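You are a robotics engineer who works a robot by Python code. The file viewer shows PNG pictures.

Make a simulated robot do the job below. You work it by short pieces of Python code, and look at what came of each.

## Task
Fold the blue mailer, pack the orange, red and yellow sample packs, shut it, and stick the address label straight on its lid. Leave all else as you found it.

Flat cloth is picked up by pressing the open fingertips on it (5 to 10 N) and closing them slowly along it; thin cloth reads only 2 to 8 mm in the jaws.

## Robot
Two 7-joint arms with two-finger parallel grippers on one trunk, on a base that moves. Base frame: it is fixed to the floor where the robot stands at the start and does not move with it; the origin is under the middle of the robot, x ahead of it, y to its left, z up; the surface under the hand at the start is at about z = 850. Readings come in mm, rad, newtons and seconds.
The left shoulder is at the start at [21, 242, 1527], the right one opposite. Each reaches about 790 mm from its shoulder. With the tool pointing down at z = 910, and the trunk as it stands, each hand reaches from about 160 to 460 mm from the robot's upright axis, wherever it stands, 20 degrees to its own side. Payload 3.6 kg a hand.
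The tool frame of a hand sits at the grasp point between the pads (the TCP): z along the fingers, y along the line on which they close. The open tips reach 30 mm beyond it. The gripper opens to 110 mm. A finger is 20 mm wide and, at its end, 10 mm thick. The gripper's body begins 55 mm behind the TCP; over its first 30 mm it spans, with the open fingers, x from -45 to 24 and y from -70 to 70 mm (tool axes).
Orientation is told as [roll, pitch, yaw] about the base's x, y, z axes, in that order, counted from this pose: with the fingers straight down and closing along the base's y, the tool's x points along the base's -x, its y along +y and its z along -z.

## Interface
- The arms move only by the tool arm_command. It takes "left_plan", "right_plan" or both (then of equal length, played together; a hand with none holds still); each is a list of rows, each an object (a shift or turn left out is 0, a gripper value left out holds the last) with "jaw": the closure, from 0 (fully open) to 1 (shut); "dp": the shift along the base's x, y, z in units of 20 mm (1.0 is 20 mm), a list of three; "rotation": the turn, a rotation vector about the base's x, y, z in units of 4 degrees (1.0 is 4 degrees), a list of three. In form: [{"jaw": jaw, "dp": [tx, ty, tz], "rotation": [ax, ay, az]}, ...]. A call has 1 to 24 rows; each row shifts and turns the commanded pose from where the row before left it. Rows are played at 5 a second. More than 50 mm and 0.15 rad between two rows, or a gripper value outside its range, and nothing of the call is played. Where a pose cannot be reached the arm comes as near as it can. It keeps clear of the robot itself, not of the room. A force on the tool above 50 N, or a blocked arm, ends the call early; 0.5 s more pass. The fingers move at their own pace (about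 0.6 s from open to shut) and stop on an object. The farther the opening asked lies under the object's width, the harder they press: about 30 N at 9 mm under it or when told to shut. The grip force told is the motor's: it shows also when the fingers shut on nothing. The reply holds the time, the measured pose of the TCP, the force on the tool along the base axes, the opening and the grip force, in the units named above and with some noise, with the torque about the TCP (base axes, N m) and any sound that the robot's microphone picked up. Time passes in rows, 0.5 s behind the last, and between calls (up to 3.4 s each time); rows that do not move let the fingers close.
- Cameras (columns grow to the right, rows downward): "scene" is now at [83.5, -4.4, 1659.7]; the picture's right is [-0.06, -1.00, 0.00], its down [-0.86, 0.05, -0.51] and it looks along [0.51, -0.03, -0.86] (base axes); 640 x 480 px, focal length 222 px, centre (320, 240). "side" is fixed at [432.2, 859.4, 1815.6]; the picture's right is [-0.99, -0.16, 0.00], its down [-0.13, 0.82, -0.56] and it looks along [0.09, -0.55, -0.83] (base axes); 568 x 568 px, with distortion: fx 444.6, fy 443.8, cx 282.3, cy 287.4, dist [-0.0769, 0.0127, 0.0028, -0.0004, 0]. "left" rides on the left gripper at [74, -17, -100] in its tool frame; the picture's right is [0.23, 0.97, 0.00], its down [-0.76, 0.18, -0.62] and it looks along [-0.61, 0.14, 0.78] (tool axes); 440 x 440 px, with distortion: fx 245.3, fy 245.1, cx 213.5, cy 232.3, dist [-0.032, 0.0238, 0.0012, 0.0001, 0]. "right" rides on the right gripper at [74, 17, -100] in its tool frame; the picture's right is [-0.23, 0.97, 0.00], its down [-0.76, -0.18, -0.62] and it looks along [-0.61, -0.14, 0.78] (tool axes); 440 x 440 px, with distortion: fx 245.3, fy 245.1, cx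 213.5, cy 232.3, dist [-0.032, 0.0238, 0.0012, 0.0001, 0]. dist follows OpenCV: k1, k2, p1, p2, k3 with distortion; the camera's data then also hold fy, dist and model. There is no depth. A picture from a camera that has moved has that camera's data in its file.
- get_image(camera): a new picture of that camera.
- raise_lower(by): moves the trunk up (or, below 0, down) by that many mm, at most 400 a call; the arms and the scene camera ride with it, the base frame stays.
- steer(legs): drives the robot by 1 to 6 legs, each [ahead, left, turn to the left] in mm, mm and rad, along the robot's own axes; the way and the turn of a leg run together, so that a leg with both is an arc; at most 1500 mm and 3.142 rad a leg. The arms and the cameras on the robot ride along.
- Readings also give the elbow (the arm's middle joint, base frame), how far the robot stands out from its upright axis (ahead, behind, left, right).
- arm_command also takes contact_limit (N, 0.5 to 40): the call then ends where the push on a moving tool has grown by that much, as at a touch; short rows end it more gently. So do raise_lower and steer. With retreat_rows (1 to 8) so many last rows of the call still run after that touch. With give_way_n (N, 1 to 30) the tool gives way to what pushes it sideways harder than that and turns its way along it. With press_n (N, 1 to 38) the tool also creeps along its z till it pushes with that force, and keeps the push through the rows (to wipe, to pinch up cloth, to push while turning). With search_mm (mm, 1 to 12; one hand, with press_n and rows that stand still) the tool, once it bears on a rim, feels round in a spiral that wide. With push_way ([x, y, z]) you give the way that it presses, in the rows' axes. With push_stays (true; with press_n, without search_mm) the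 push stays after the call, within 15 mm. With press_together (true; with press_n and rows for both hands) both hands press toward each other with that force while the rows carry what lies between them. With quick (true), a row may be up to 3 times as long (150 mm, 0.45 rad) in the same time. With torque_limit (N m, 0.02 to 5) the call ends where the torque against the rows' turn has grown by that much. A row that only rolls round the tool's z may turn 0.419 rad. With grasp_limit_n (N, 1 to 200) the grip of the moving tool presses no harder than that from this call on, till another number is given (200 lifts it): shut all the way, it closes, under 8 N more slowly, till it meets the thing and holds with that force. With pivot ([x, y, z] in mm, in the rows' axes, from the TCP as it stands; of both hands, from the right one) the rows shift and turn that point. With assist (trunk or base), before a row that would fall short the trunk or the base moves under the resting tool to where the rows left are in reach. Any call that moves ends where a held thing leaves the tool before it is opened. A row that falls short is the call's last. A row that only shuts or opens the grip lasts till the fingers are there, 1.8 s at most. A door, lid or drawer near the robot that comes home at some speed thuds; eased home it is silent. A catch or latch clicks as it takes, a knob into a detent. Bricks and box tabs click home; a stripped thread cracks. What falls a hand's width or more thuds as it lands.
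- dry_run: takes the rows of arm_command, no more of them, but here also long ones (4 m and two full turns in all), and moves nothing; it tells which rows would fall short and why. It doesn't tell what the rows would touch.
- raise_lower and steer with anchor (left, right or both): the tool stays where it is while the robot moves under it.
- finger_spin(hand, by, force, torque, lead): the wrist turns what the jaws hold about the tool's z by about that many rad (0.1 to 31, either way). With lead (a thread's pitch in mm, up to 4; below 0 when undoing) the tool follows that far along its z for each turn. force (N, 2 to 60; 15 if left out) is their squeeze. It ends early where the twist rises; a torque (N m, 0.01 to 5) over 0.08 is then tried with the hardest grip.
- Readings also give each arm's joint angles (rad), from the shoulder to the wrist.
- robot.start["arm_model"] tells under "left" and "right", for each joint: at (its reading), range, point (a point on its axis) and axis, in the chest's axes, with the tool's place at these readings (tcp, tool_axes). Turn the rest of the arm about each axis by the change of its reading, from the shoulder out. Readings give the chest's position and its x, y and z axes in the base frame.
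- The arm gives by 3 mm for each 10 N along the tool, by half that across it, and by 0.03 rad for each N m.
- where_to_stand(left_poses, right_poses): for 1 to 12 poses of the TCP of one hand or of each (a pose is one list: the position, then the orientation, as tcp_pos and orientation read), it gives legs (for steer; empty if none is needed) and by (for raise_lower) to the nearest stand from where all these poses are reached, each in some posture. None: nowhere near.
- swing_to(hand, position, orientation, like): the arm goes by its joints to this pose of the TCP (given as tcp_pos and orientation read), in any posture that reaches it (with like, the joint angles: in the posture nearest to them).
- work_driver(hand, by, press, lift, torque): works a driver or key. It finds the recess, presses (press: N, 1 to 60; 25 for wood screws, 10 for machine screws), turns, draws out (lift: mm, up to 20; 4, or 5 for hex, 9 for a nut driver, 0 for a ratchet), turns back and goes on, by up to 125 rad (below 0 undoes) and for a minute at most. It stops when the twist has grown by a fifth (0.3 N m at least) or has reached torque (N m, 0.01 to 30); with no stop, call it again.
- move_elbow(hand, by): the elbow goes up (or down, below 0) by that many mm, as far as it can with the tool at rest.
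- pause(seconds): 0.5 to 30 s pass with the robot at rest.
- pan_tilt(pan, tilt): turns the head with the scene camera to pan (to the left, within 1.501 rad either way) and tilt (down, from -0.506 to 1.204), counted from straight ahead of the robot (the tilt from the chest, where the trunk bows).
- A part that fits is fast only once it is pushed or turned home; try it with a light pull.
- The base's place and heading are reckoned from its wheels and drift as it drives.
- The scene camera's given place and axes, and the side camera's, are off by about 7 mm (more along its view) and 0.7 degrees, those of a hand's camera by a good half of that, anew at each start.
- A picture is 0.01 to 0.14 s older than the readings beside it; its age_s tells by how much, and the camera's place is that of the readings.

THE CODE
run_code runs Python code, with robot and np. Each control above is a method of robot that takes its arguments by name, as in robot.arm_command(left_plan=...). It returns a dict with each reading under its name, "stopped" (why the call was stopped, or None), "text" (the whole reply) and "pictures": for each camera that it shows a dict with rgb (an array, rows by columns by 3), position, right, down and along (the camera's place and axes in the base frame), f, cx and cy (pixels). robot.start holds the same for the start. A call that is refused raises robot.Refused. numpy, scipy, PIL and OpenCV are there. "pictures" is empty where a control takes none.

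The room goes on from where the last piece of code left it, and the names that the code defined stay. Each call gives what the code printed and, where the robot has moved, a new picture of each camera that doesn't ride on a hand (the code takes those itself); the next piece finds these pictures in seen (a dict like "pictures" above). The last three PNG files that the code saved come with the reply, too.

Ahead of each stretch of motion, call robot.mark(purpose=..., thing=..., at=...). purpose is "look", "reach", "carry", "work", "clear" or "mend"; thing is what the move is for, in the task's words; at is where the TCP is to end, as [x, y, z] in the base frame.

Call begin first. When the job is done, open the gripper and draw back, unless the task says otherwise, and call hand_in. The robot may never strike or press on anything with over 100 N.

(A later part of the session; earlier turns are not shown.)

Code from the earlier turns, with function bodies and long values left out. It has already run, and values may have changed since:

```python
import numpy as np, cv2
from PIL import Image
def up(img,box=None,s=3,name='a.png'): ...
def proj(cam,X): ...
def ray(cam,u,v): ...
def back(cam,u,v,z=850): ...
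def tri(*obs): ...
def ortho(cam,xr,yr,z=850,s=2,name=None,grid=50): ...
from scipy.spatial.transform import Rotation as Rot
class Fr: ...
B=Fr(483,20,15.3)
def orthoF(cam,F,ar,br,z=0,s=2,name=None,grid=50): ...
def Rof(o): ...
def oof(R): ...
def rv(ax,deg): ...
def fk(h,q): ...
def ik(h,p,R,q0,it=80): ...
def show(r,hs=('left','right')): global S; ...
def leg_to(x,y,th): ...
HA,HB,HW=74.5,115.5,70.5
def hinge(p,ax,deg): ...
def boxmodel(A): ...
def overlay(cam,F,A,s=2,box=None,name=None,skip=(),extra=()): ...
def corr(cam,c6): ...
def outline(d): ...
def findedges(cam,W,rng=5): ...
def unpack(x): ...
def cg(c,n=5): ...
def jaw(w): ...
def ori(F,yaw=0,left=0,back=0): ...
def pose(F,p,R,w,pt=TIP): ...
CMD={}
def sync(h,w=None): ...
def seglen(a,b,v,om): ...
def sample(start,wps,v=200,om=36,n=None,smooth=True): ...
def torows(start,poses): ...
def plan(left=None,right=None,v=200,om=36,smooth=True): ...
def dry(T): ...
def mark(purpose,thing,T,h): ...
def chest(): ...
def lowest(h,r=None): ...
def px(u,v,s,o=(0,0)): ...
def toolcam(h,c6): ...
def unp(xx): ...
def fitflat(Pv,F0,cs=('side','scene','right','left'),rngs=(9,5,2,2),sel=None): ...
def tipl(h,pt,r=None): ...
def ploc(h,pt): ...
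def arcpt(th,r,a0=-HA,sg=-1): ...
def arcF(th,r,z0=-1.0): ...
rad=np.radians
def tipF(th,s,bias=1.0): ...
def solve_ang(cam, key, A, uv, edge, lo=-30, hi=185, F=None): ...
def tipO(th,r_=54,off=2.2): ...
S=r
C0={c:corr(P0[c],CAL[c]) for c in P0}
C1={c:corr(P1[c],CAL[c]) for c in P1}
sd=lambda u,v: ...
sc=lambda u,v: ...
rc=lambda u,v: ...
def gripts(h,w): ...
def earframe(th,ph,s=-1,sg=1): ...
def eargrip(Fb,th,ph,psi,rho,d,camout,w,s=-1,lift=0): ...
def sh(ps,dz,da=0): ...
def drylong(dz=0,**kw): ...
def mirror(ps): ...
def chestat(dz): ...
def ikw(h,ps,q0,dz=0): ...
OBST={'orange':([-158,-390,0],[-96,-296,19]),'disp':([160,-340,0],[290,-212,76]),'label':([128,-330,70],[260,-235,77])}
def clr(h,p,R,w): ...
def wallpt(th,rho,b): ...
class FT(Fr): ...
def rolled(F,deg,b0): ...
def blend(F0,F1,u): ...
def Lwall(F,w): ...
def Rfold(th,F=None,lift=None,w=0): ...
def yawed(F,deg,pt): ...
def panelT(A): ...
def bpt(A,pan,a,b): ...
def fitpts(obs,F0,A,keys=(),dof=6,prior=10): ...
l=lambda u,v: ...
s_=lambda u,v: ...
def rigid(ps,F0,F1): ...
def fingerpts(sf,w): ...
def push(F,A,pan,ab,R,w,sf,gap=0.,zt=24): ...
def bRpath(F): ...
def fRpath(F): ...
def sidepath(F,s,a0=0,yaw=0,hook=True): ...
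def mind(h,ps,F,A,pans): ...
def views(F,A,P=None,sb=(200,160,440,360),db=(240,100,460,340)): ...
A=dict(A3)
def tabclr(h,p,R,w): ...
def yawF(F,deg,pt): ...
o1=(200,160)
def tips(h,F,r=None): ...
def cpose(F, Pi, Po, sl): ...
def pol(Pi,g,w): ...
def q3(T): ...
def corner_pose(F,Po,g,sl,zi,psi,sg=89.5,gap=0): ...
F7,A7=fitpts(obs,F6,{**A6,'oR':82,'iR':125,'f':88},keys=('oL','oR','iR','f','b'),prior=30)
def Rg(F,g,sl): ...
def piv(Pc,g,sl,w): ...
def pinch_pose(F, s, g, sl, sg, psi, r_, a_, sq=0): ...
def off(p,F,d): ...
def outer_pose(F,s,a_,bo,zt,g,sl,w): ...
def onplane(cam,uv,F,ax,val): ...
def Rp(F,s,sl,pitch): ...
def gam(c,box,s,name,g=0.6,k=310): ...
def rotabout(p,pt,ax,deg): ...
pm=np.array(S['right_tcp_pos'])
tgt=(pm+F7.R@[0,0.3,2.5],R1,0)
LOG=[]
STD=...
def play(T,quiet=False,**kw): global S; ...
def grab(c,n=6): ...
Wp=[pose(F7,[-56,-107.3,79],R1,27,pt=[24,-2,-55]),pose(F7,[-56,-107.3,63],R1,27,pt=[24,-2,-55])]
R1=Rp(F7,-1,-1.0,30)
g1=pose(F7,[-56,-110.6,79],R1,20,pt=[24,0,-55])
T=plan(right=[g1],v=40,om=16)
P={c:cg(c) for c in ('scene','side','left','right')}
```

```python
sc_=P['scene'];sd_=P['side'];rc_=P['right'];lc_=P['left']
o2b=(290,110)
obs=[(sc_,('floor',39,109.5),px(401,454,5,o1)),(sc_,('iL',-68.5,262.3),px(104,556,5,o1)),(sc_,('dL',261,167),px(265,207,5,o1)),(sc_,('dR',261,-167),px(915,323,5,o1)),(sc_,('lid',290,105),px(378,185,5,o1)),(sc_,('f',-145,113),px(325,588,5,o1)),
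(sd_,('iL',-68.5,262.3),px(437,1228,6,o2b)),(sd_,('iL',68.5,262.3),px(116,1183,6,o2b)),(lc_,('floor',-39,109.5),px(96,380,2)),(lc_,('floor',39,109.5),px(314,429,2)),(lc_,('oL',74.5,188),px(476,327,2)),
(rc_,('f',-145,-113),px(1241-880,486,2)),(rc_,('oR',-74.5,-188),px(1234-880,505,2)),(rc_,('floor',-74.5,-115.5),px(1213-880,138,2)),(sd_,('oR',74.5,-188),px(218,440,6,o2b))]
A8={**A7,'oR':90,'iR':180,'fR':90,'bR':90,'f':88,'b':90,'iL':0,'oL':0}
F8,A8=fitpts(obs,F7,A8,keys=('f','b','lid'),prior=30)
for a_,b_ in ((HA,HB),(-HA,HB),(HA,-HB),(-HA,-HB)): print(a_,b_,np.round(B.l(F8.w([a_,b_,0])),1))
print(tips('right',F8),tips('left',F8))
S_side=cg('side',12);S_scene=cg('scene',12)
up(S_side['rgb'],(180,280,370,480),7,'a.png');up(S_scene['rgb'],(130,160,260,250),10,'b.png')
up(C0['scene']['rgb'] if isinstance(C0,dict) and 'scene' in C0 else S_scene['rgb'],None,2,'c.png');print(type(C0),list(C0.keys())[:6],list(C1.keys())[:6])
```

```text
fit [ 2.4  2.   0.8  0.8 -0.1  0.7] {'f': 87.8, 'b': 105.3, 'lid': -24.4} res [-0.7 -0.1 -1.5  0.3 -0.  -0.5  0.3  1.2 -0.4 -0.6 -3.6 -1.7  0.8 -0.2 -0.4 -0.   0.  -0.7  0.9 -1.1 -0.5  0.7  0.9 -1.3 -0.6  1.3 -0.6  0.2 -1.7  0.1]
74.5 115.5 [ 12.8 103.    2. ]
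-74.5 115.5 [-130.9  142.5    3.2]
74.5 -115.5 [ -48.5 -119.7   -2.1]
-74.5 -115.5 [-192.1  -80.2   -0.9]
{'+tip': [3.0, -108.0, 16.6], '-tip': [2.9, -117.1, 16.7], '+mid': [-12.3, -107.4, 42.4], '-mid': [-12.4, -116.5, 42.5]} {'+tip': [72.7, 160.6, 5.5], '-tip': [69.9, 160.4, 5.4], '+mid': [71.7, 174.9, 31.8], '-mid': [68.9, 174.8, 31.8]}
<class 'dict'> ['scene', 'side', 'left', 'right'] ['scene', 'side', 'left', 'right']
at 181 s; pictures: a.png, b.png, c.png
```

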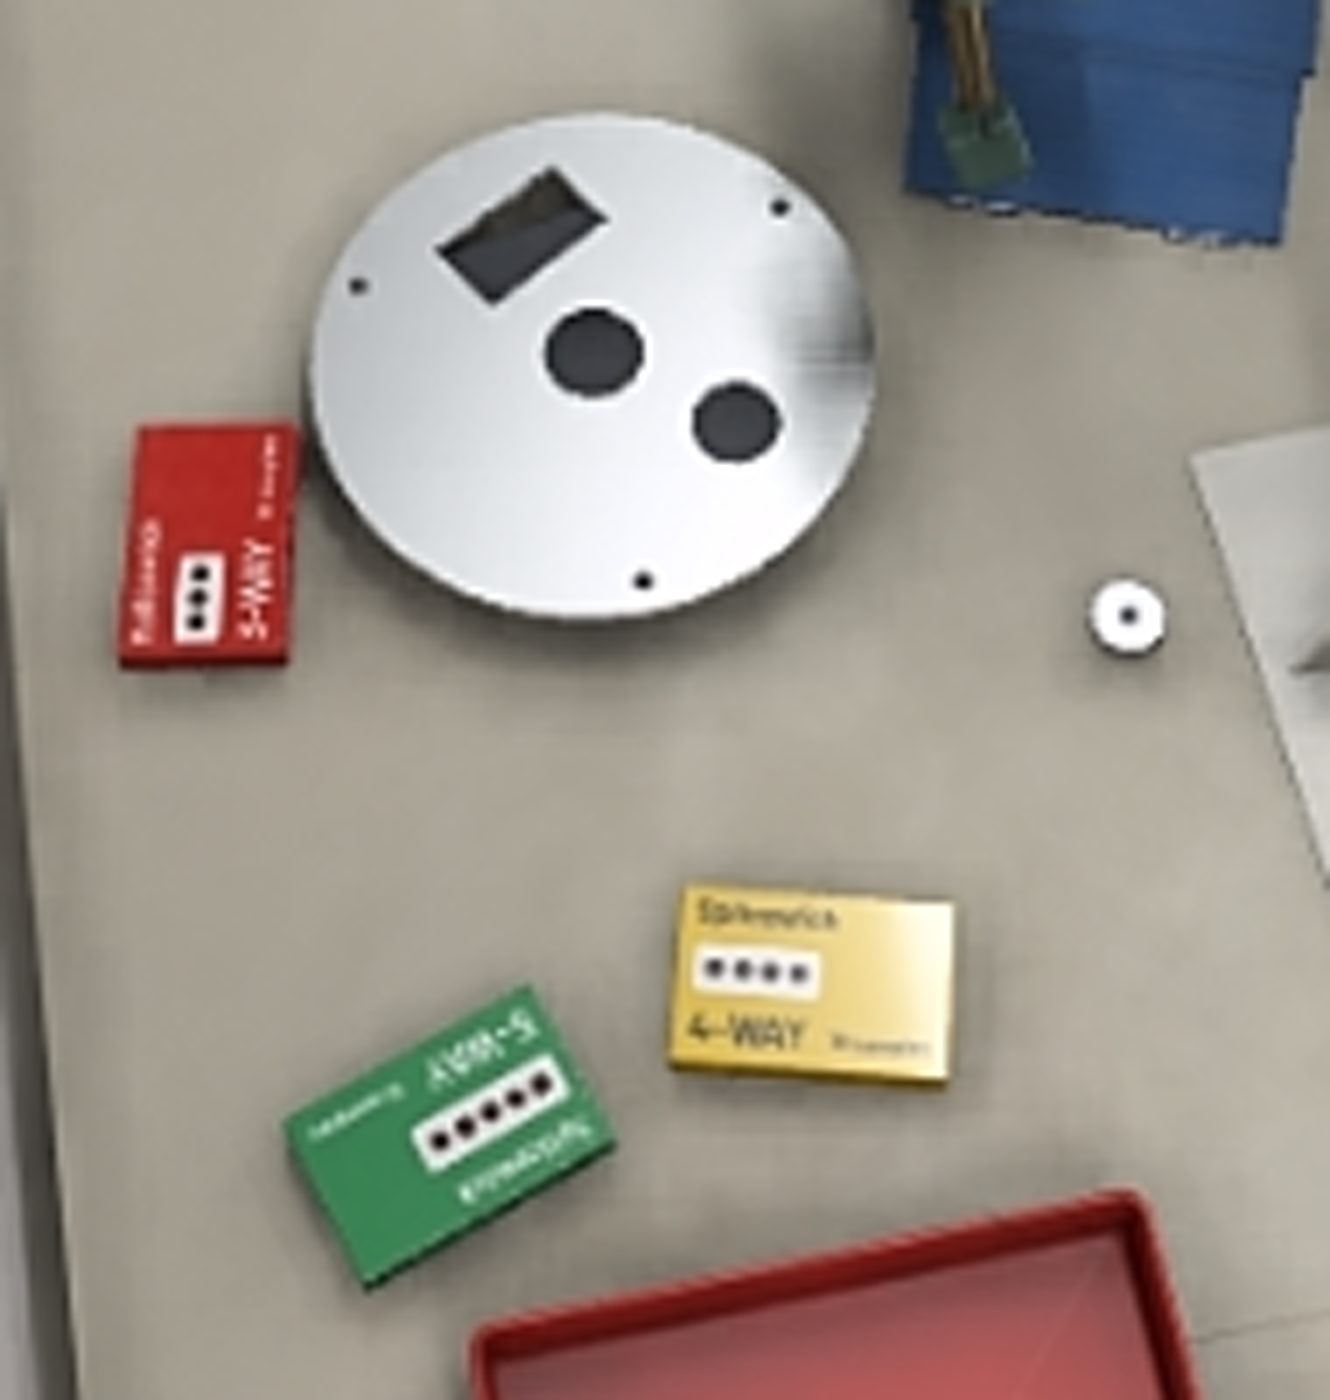

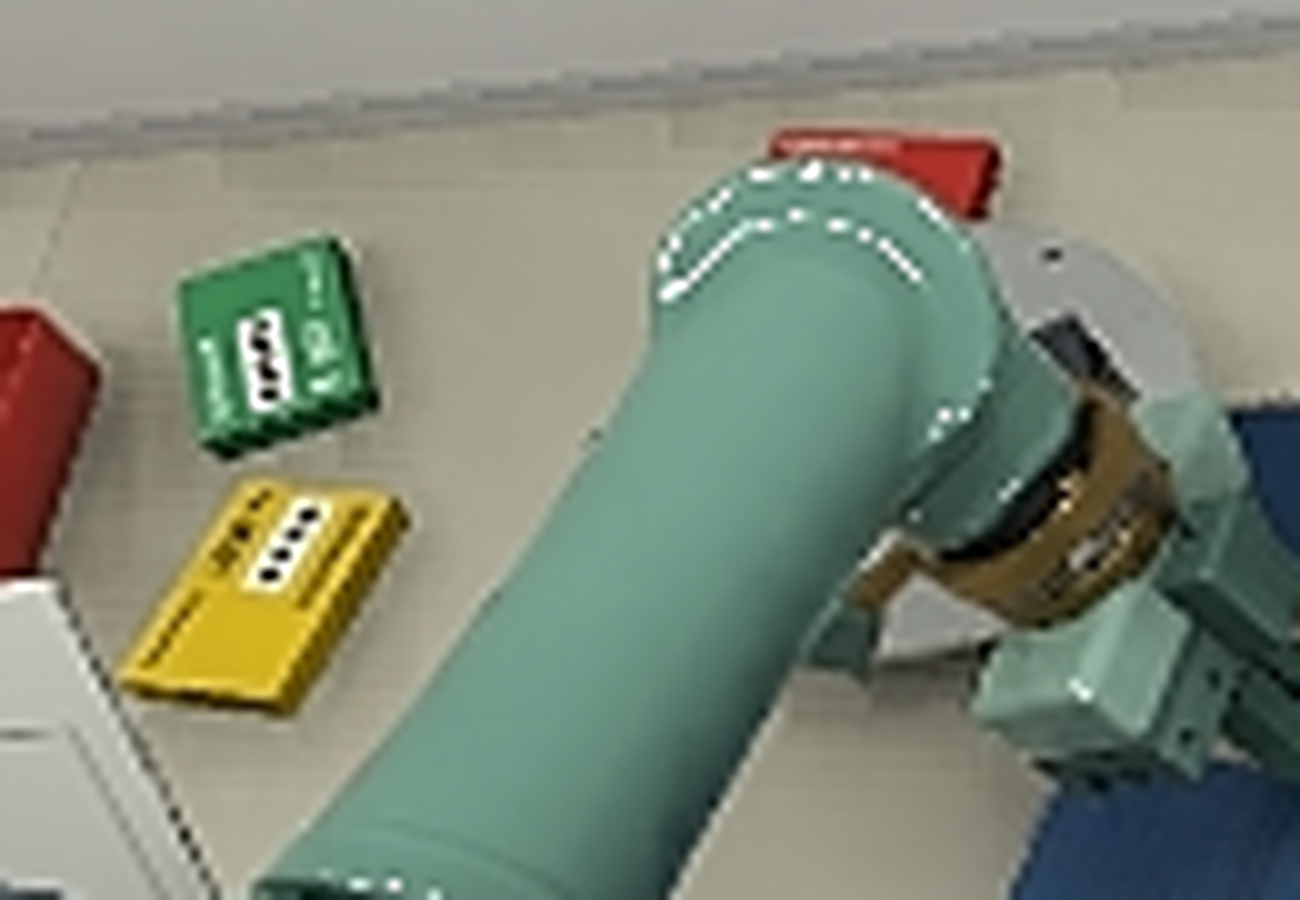

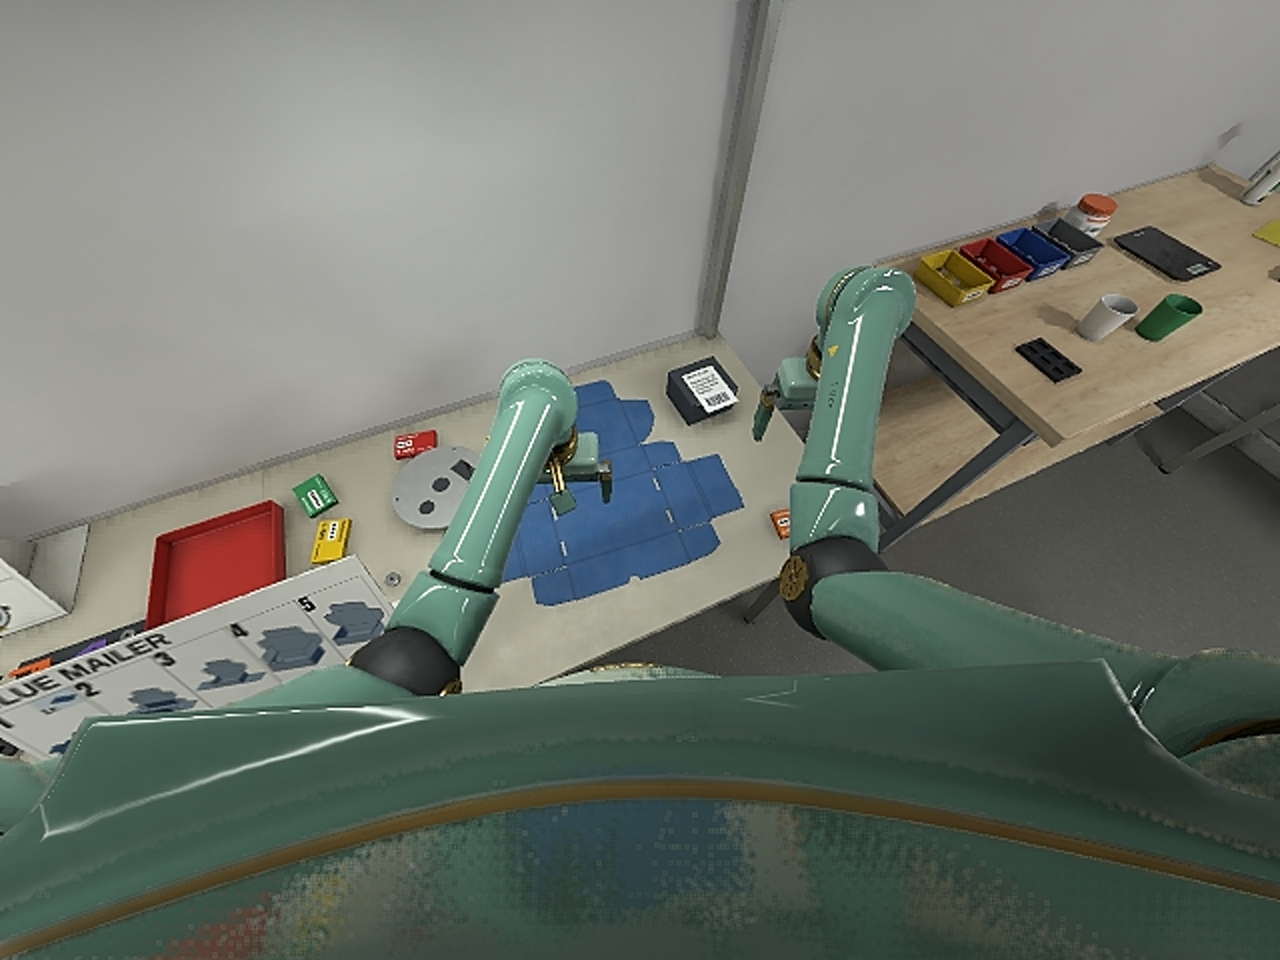

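```python
A8={**A8,'b':90,'lid':0}
F8,A8=fitpts(obs,F7,A8,keys=('f','b'),prior=30)
oa=(180,280);ob=(130,160)
for n,u,v in (('Y far-left',(670,1062),(252,480)),('Y far-right',(685,884),(390,493)),('Y near-right',(956,900),(278,697)),('Y near-left',(948,1077),(120,682)),('R far-right',(138,424),(993,141)),('R far-left',(119,655),(780,131))):
    Xw,e=tri((S_side,*px(*u,7,oa)),(S_scene,*px(*v,10,ob)));print(n,np.round(B.l(Xw),1),e)
def quad(cam,pts,s,o,z): return B.l(np.array([back(cam,*px(*p,s,o),850+z) for p in pts]))
for z in (14,17):
    Q=quad(S_side,[(670,1062),(685,884),(956,900),(948,1077)],7,oa,z);print('yellow',z,np.round(Q[:,:2],1).tolist(),np.round(np.linalg.norm(Q-np.roll(Q,1,0),axis=1),1));YEL=Q
    Q=quad(S_side,[(119,655),(138,424),(299,423),(289,653)],7,oa,z);print('red',z,np.round(Q[:,:2],1).tolist(),np.round(np.linalg.norm(Q-np.roll(Q,1,0),axis=1),1));RED=Q
print('pack side heights',onplane(S_side,px(121,669,7,oa),B,1,RED[0][1]),onplane(S_side,px(947,1090,7,oa),B,1,YEL[3][1]))
print('green',np.round(quad(S_side,[(282,1125),(528,984),(617,1135),(365,1283)],7,oa,17)[:,:2]).tolist())
print('disc',np.round(quad(S_side,[(312,375),(595,114),(874,355),(590,612)],7,oa,27)[:,:2]).tolist())
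print('tray',np.round(quad(S_side,[(480,1330),(1135,1190)],7,oa,45)[:,:2]).tolist())
print('back wall',[np.round(B.l(back(S_scene,*px(u,v,10,ob),851))).tolist() for u,v in ((0,172),(700,98),(1300,48))])
```

```text
fit [ 2.5  2.1  0.8  0.6 -0.   0.9] {'f': 87.8, 'b': 90.4} res [-0.7 -0.1 -1.6  0.2 -0.3 -1.3  0.8  0.6 -1.2 -0.2 -3.5 -1.9  0.8 -0.3 -0.4 -0.   0.  -0.5  1.  -1.2 -0.4  0.6  0.8 -1.2 -0.7  1.3 -0.5  0.1 -1.8  0.2]
Y far-left [161.5 545.9  10.3] [array([-1.1, -0.7]), array([-0.6,  0.6])]
Y far-right [150.8 492.9  14.4] [array([-0.7, -0.5]), array([-0.4,  0.4])]
Y near-right [ 67.8 506.5  12.9] [array([-0.9, -0.5]), array([-0.6,  0.5])]
Y near-left [ 77.7 560.6  11.7] [array([-0.7, -0.4]), array([-0.4,  0.4])]
R far-right [319.2 312.8  10.7] [array([-0.2, -0.2]), array([-0.1,  0.1])]
R far-left [326.7 396.1  11.1] [array([-0.6, -0.5]), array([-0.3,  0.4])]
yellow 14 [[159.4, 548.7], [149.3, 494.0], [66.1, 508.2], [76.5, 562.3]] [84.1 55.6 84.4 55. ]
red 14 [[324.9, 398.7], [318.2, 315.1], [263.6, 320.5], [269.6, 403.8]] [55.5 83.9 54.9 83.5]
yellow 17 [[159.5, 549.5], [149.4, 495.0], [66.4, 509.2], [76.8, 563.1]] [83.8 55.4 84.2 54.9]
red 17 [[324.4, 400.0], [317.7, 316.7], [263.3, 322.0], [269.3, 405.1]] [55.3 83.7 54.7 83.2]
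pack side heights [325.6 400.    5.5] [ 76.2 563.1   2.2]
green [[277.0, 556.0], [200.0, 521.0], [177.0, 570.0], [254.0, 604.0]]
disc [[257.0, 310.0], [153.0, 215.0], [67.0, 322.0], [171.0, 405.0]]
tray [[220.0, 627.0], [31.0, 609.0]]
back wall [[331.0, 698.0, 1.0], [360.0, 437.0, 1.0], [379.0, 201.0, 1.0]]
at 181 s; pictures: none, as the robot has not moved
```

```python
FR_=Fr(*B.w([294,359.5,0])[:2],B.deg-4.6,850.5);FY_=Fr(*B.w([112.8,528.3,0])[:2],B.deg-9.7,850.5)
def stand(**kw):
    a={h+'_poses':[[*map(float,p[0]),*map(float,oof(p[1]))] for p in v] for h,v in kw.items()}
    r=robot.where_to_stand(**a);return r
def endof(legs):
    x,y,t=S['robot x, y, heading']
    for a_,l_,dt in legs or []:
        V=np.eye(2) if abs(dt)<1e-6 else np.array([[np.sin(dt),-(1-np.cos(dt))],[1-np.cos(dt),np.sin(dt)]])/dt
        d=Rot.from_euler('z',t).apply([*(V@[a_,l_]),0])[:2];x+=d[0];y+=d[1];t+=dt
    return np.round(B.l([x,y,850])[:2]),round(np.degrees(t)-B.deg,1)
for h in ('left','right'):
    for th in (0,30,45,55,65):
        p=pose(FR_,[8,0,3+10*np.sin(rad(th))],ori(FR_,0,back=th),100)
        r=stand(**{h:[p]});print(h,th,r['text'][:200].replace('\n',' | '),endof(r.get('legs')) if r.get('legs') is not None else None)
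for h in ('left','right'):
    for th in (0,25,45):
        p=pose(FY_,[5,0,3+10*np.sin(rad(th))],ori(FY_,0,back=th),80)
        r=stand(**{h:[p]});print('Y',h,th,r['text'][:200].replace('\n',' | '),endof(r.get('legs')) if r.get('legs') is not None else None)
```

```text
left 0 legs: [[75.0, 150.0, 0.0], [0.0, 0.0, -1.047]] | by: -200.0 (array([-390.,  156.]), np.float64(-60.0))
left 30 legs: [[75.0, 0.0, 0.0], [0.0, 0.0, -0.262]] | by: -200.0 (array([-390.,    6.]), np.float64(-15.1))
left 45 legs: [[75.0, 0.0, 0.0]] | by: -200.0 (array([-390.,    6.]), np.float64(-0.1))
left 55 legs: [] | by: -300.0 (array([-465.,    6.]), np.float64(-0.1))
left 65 legs: [] | by: -300.0 (array([-465.,    6.]), np.float64(-0.1))
right 0 legs: [[75.0, 150.0, 0.0], [0.0, 0.0, 1.571]] | by: -200.0 (array([-390.,  156.]), np.float64(90.0))
right 30 legs: [[75.0, 75.0, 0.0], [0.0, 0.0, 1.047]] | by: -200.0 (array([-390.,   81.]), np.float64(59.9))
right 45 legs: [[75.0, 75.0, 0.0], [0.0, 0.0, 1.047]] | by: -200.0 (array([-390.,   81.]), np.float64(59.9))
right 55 legs: [[0.0, 300.0, 0.0], [0.0, 0.0, 0.524]] | by: -200.0 (array([-465.,  306.]), np.float64(30.0))
right 65 legs: [[0.0, 300.0, 0.0], [0.0, 0.0, 0.524]] | by: -200.0 (array([-465.,  306.]), np.float64(30.0))
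Y left 0 legs: [[150.0, 75.0, 0.0]] | by: -100.0 (array([-315.,   81.]), np.float64(-0.1))
Y left 25 legs: [] | by: -300.0 (array([-465.,    6.]), np.float64(-0.1))
Y left 45 legs: [] | by: -200.0 (array([-465.,    6.]), np.float64(-0.1))
Y right 0 legs: [[75.0, 525.0, 0.0], [0.0, 0.0, 0.262]] | by: -100.0 (array([-389.,  531.]), np.float64(15.0))
Y right 25 legs: [[75.0, 525.0, 0.0]] | by: -100.0 (array([-389.,  531.]), np.float64(-0.1))
Y right 45 legs: [[75.0, 525.0, 0.0]] | by: -100.0 (array([-389.,  531.]), np.float64(-0.1))
at 181 s; pictures: scene, side
```

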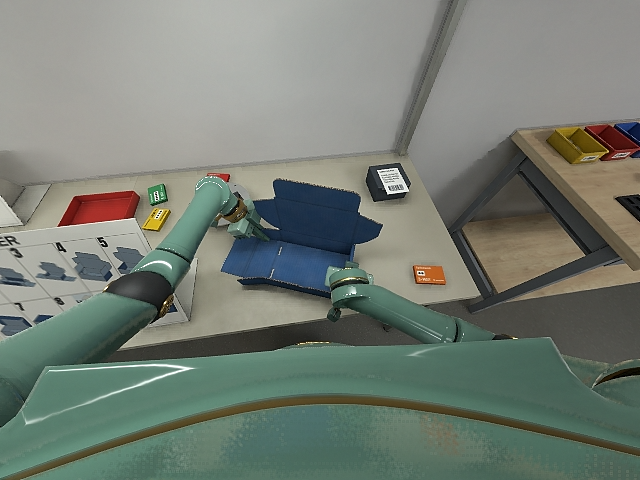

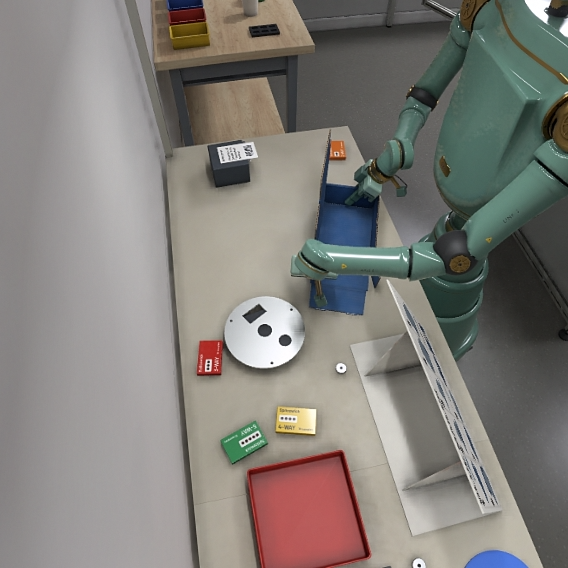

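```python
Rr=Rof(S['right_orientation']);pr=np.array(S['right_tcp_pos'])
GR=(Rr.T@(F8.o-pr),Rr.T@F8.R)   # box frame in the right tool's frame
def boxR(r=None):
    r=r or S;Rr=Rof(r['right_orientation']);return FT(np.array(r['right_tcp_pos'])+Rr@GR[0],Rr@GR[1])
b0=np.array(S['robot x, y, heading'],float);cm0={h:CMD[h] for h in CMD}
def ride(b0,b1):
    Rz=rv([0,0,1],np.degrees(b1[2]-b0[2]))
    for h in CMD: CMD[h]=(np.array([*b1[:2],0])+Rz@(CMD[h][0]-[*b0[:2],0]),Rz@CMD[h][1],CMD[h][2])
robot.mark(purpose='carry',thing='blue mailer: slide it away from the board',at=[float(v) for v in pr+B.R@[0,-135,0]])
r=robot.steer(legs=[[0,-135,0]]);show(r);LOG.append(r['text'])
b1=np.array(r['robot x, y, heading'],float);ride(b0,b1);print(b1,np.round(B.l([*b1[:2],850])))
for h in CMD: print(h,np.round((np.array(r[h+'_tcp_pos'])-CMD[h][0])@B.R,1))
P={c:cg(c) for c in ('scene','side','left','right')}
F9=boxR();views(F9,A8,db=(240,70,460,310))
```

```text
t 182.6 stopped None
left B [24.3 28.  33.8] rpy [  -0.1  -27.7 -101.5] F [2.1 3.4 0.5] M [-0.15 -0.    0.1 ] open 2.8 11.9 elb [-240.  166.  253.] q [ 0.62  0.19 -0.4   1.    1.42 -1.8  -1.02]
right B [-131.5 -226.5   41.7] rpy [  0.1 -30.3 -16.3] F [-2.5 -2.2  1.9] M [-0.11 -0.04  0.02] open 9.1 29.6 elb [-365. -453.  202.] q [ 0.2   0.36 -1.04  1.92  0.41 -1.9   1.95]
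  > stops so far: 2, the hardest at 51 N
[  68.2  -224.3     0.27] [-465. -126.    0.]
left [ 0.8 -2.8  0. ]
right [-0.9 -0.1  0.8]
at 183 s; pictures: scene, side, a.png, b.png, c.png
```

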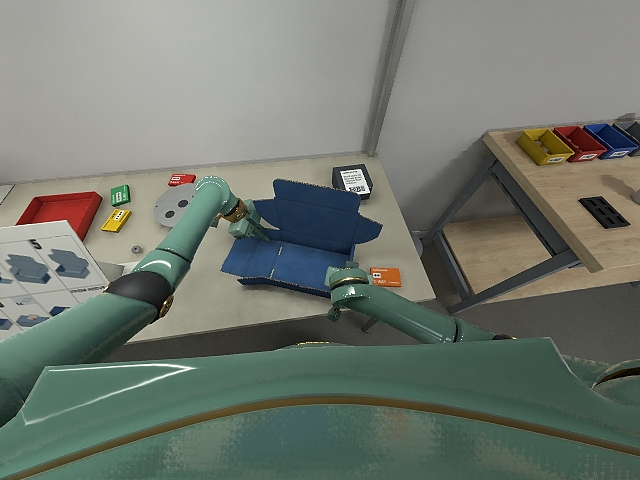

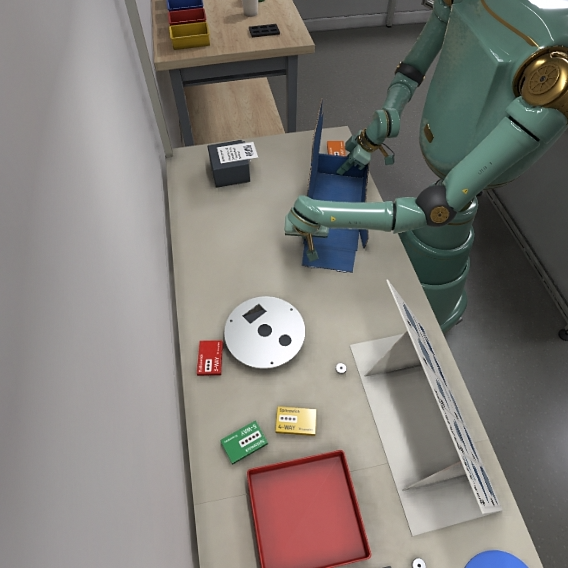

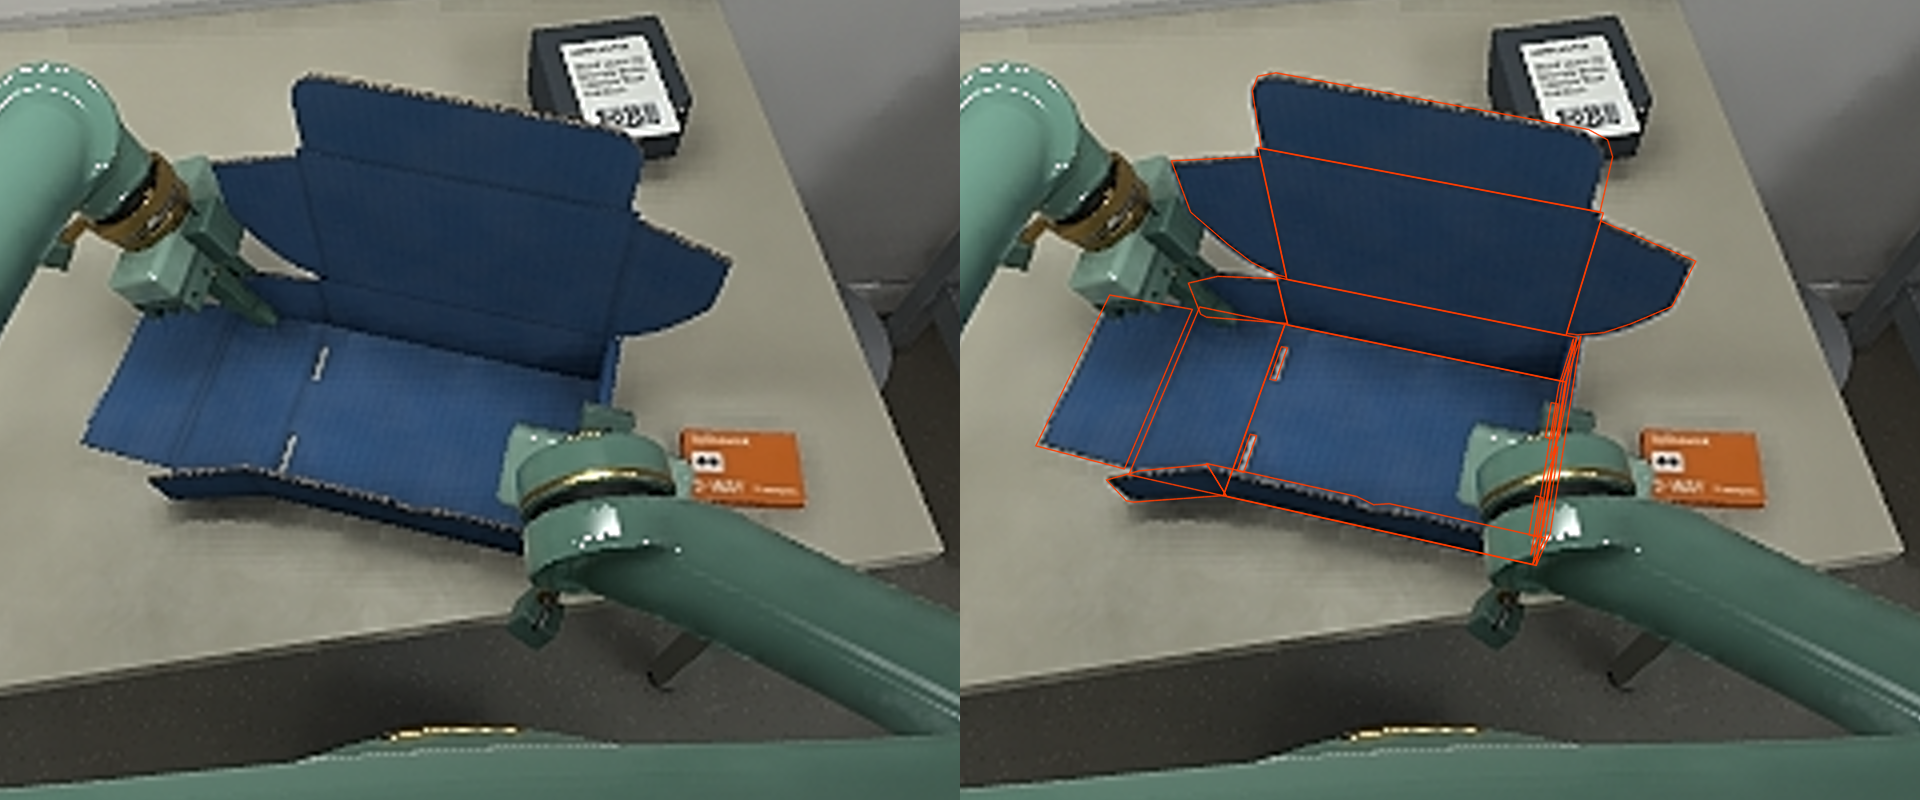

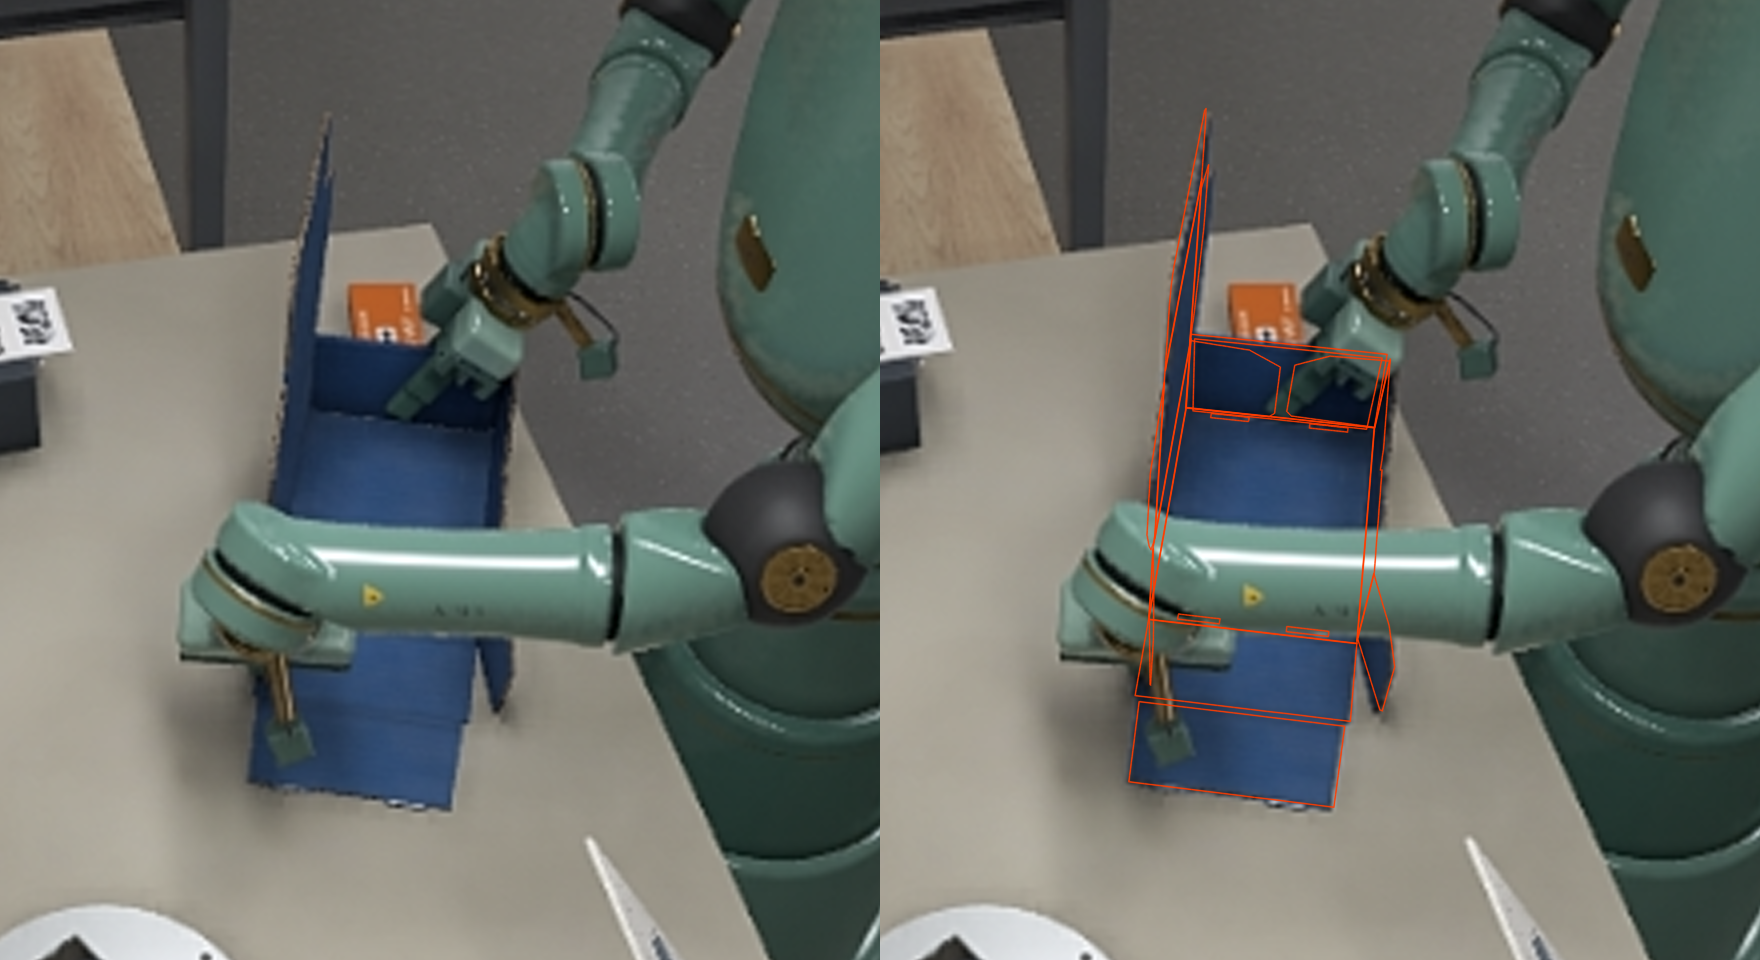

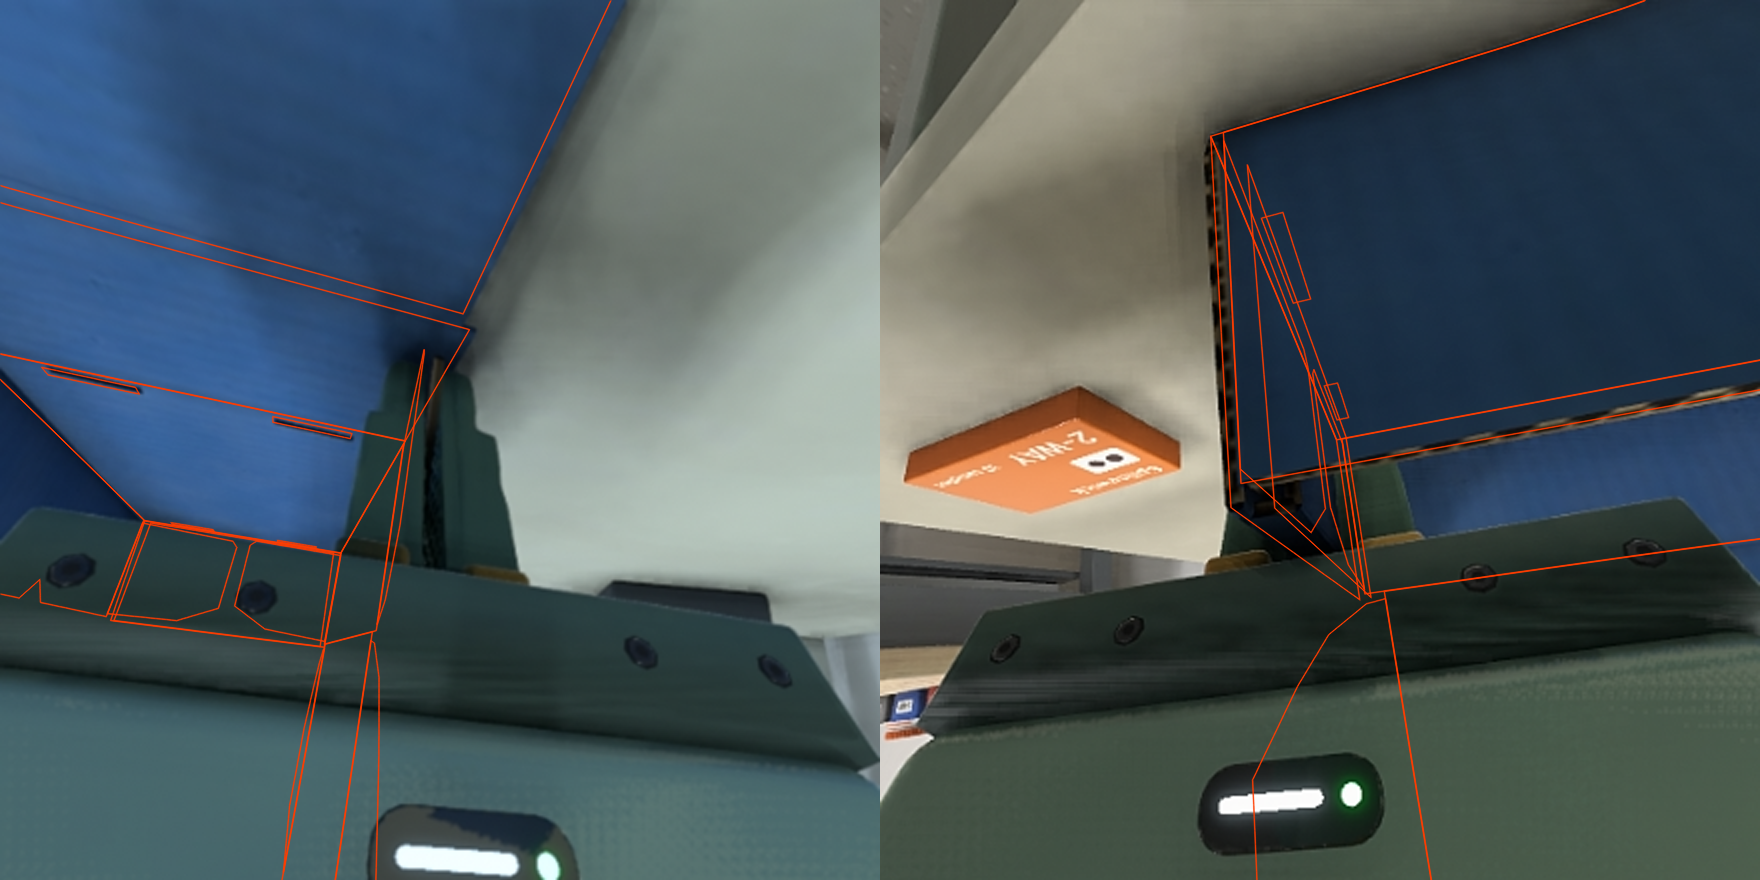

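```python
print(OBST)
print(S['text'])
P={c:cg(c) for c in ('scene','side','left','right')}
F9=boxR();print(B.l(F9.o),np.degrees(Rot.from_matrix(B.R.T@F9.R).as_euler('xyz')))
views(F9,A8,sb=(200,140,460,360),db=(240,100,480,340))
```

```text
{'orange': ([-158, -390, 0], [-96, -296, 19]), 'disp': ([160, -340, 0], [290, -212, 76]), 'label': ([128, -330, 70], [260, -235, 77]), 'disc': ([72, 212, 0], [268, 408, 45])}
clock: 182.6
left_tcp_pos: [499.1, 53.4, 883.8]
left_orientation: [-0.001, -0.484, -1.504]
left_contact_force: [1.1, 3.8, 0.5]
left_moment: [-0.14, -0.04, 0.1]
left_opening: 2.8
left_finger_force: 11.9
left_joint angles: [0.618, 0.194, -0.403, 0.997, 1.421, -1.805, -1.025]
left_elbow: [207.9, 117.0, 1102.8]
right_tcp_pos: [415.9, -233.2, 891.7]
right_orientation: [0.001, -0.529, -0.017]
right_contact_force: [-1.8, -2.8, 1.9]
right_moment: [-0.09, -0.07, 0.02]
right_opening: 9.1
right_finger_force: 29.6
right_joint angles: [0.201, 0.356, -1.042, 1.915, 0.408, -1.895, 1.951]
right_elbow: [250.5, -513.5, 1052.1]
trunk travel left (down, up): [-461.0, 302.0]
robot x, y, heading: [68.2, -224.3, 0.27]
stands out: [567.0, 294.0, 359.0, 394.0]
chest position: [83.5, -218.8, 1346.8]
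chest axes: [[0.9637, 0.2636, -0.0423], [-0.2639, 0.9646, -0.0014], [0.0405, 0.0125, 0.9991]]
head pan, tilt: [-0.059, 1.038]
stops so far: 2, the hardest at 51 N
[ -90.01447179 -121.16905135    0.76822796] [  1.03364753   0.66913272 -15.36788931]
at 183 s; pictures: b.png, c.png
```

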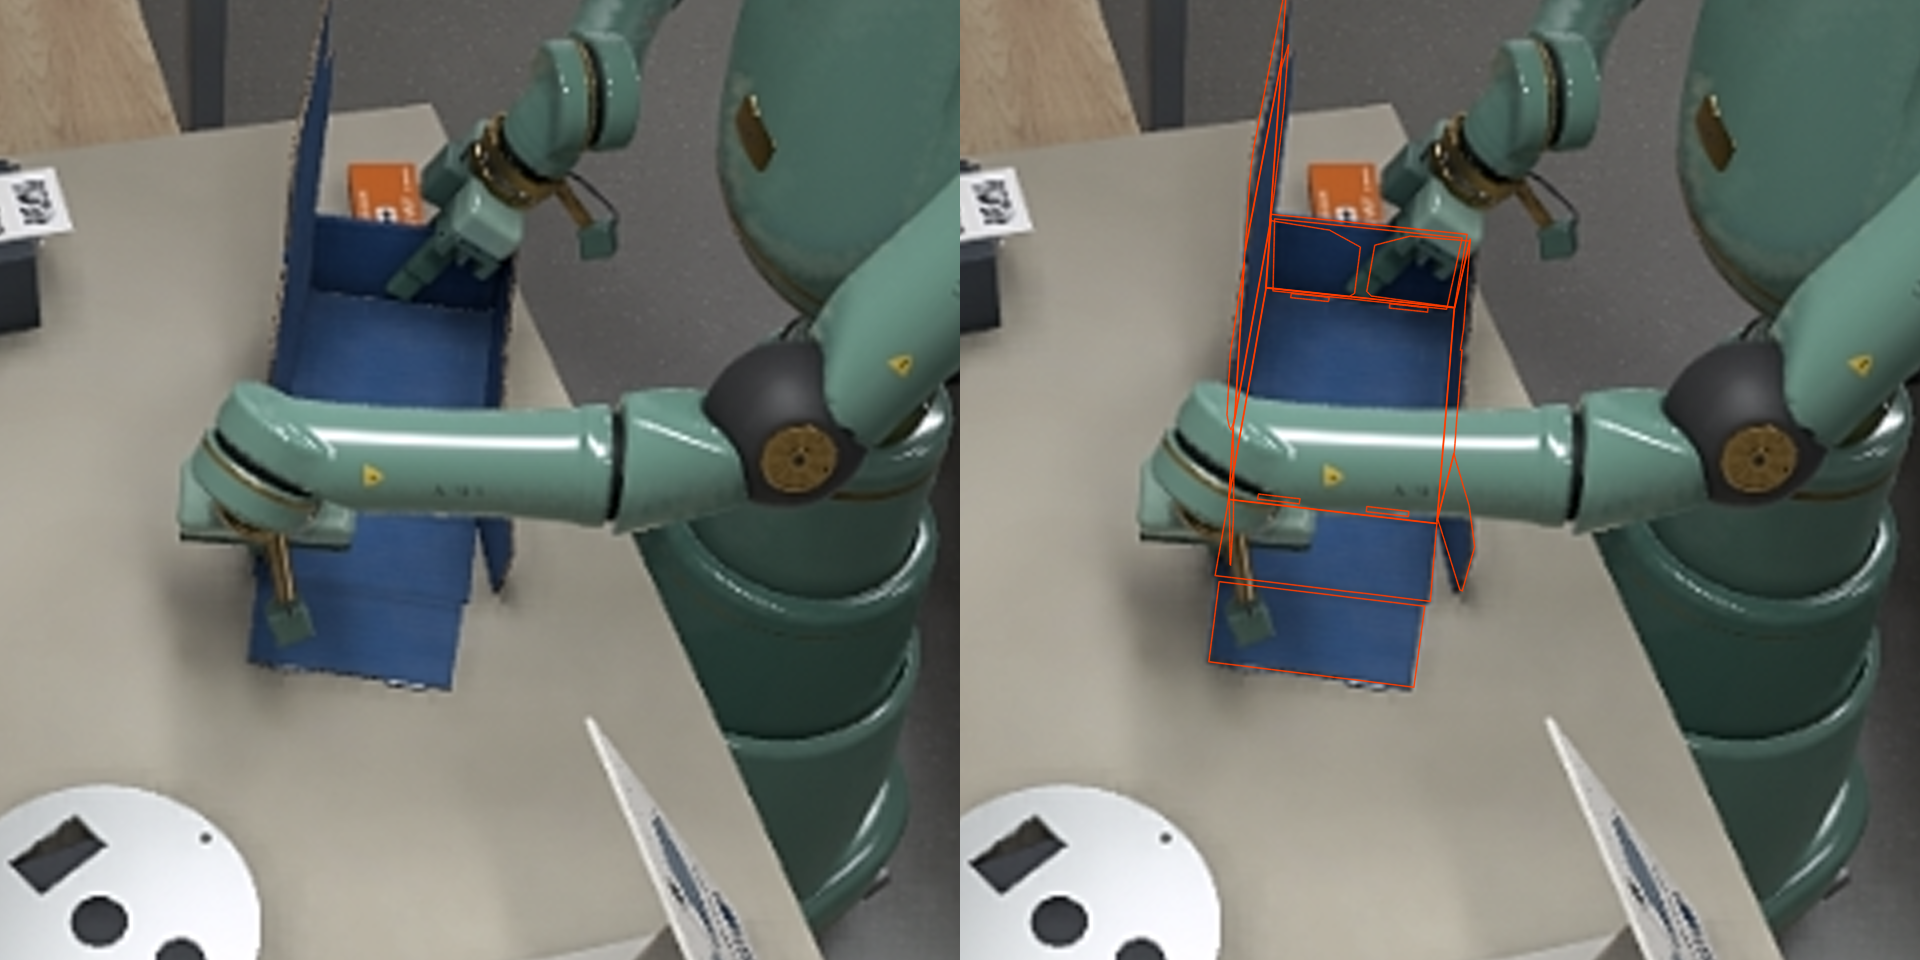

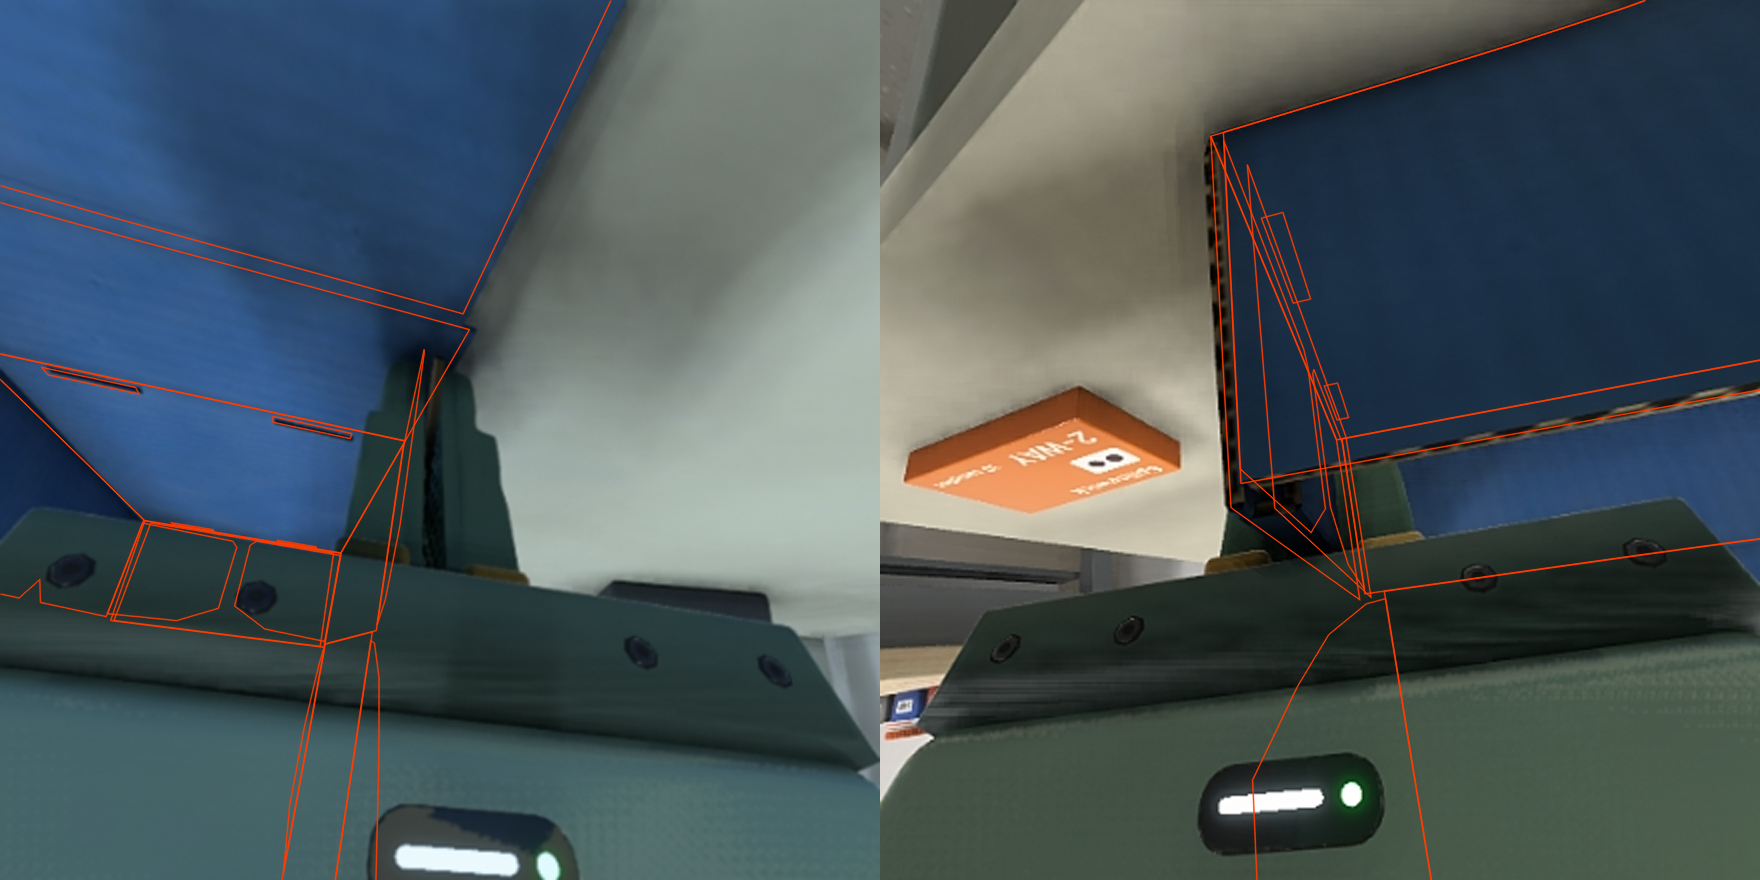

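View a.png

```text
The path a.png is not an absolute path, it should start with `/`. Maybe you meant /a.png?
```

```python
import os;print(os.getcwd())
up(P['scene']['rgb'],None,2,'d.png');up(P['side']['rgb'],None,2,'e.png')
print(np.round(F9.l(S['left_tcp_pos']),1),np.round(np.degrees(oof(F9.R.T@Rof(S['left_orientation']))),1))
print(np.round(F9.l(S['right_tcp_pos']),1),np.round(np.degrees(oof(F9.R.T@Rof(S['right_orientation']))),1))
print(tips('left',F9));print(tips('right',F9))
print(len(LOG)); print(A)
```

```text
/workdir/runs/start0
[ 70.4 174.7  30.7] [  0.6 -28.8 -86.4]
[ -12.6 -111.8   42.8] [ -1.1 -31.   -0.3]
{'+tip': [73.0, 160.4, 4.4], '-tip': [70.2, 160.2, 4.4], '+mid': [71.8, 174.8, 30.7], '-mid': [69.0, 174.6, 30.7]}
{'+tip': [2.9, -108.0, 17.0], '-tip': [2.8, -117.1, 17.2], '+mid': [-12.5, -107.3, 42.7], '-mid': [-12.7, -116.4, 42.9]}
3
{'f': 76, 'fL': -17, 'fR': 90, 'b': np.float64(85.63192660724884), 'bL': 8, 'bR': 82, 'oL': np.float64(1.9808513429177241), 'oR': np.float64(0.9954694973045422), 'iL': np.float64(0.5909643648887517), 'iR': np.float64(1.7928602976324273)}
at 183 s; pictures: d.png, e.png
```

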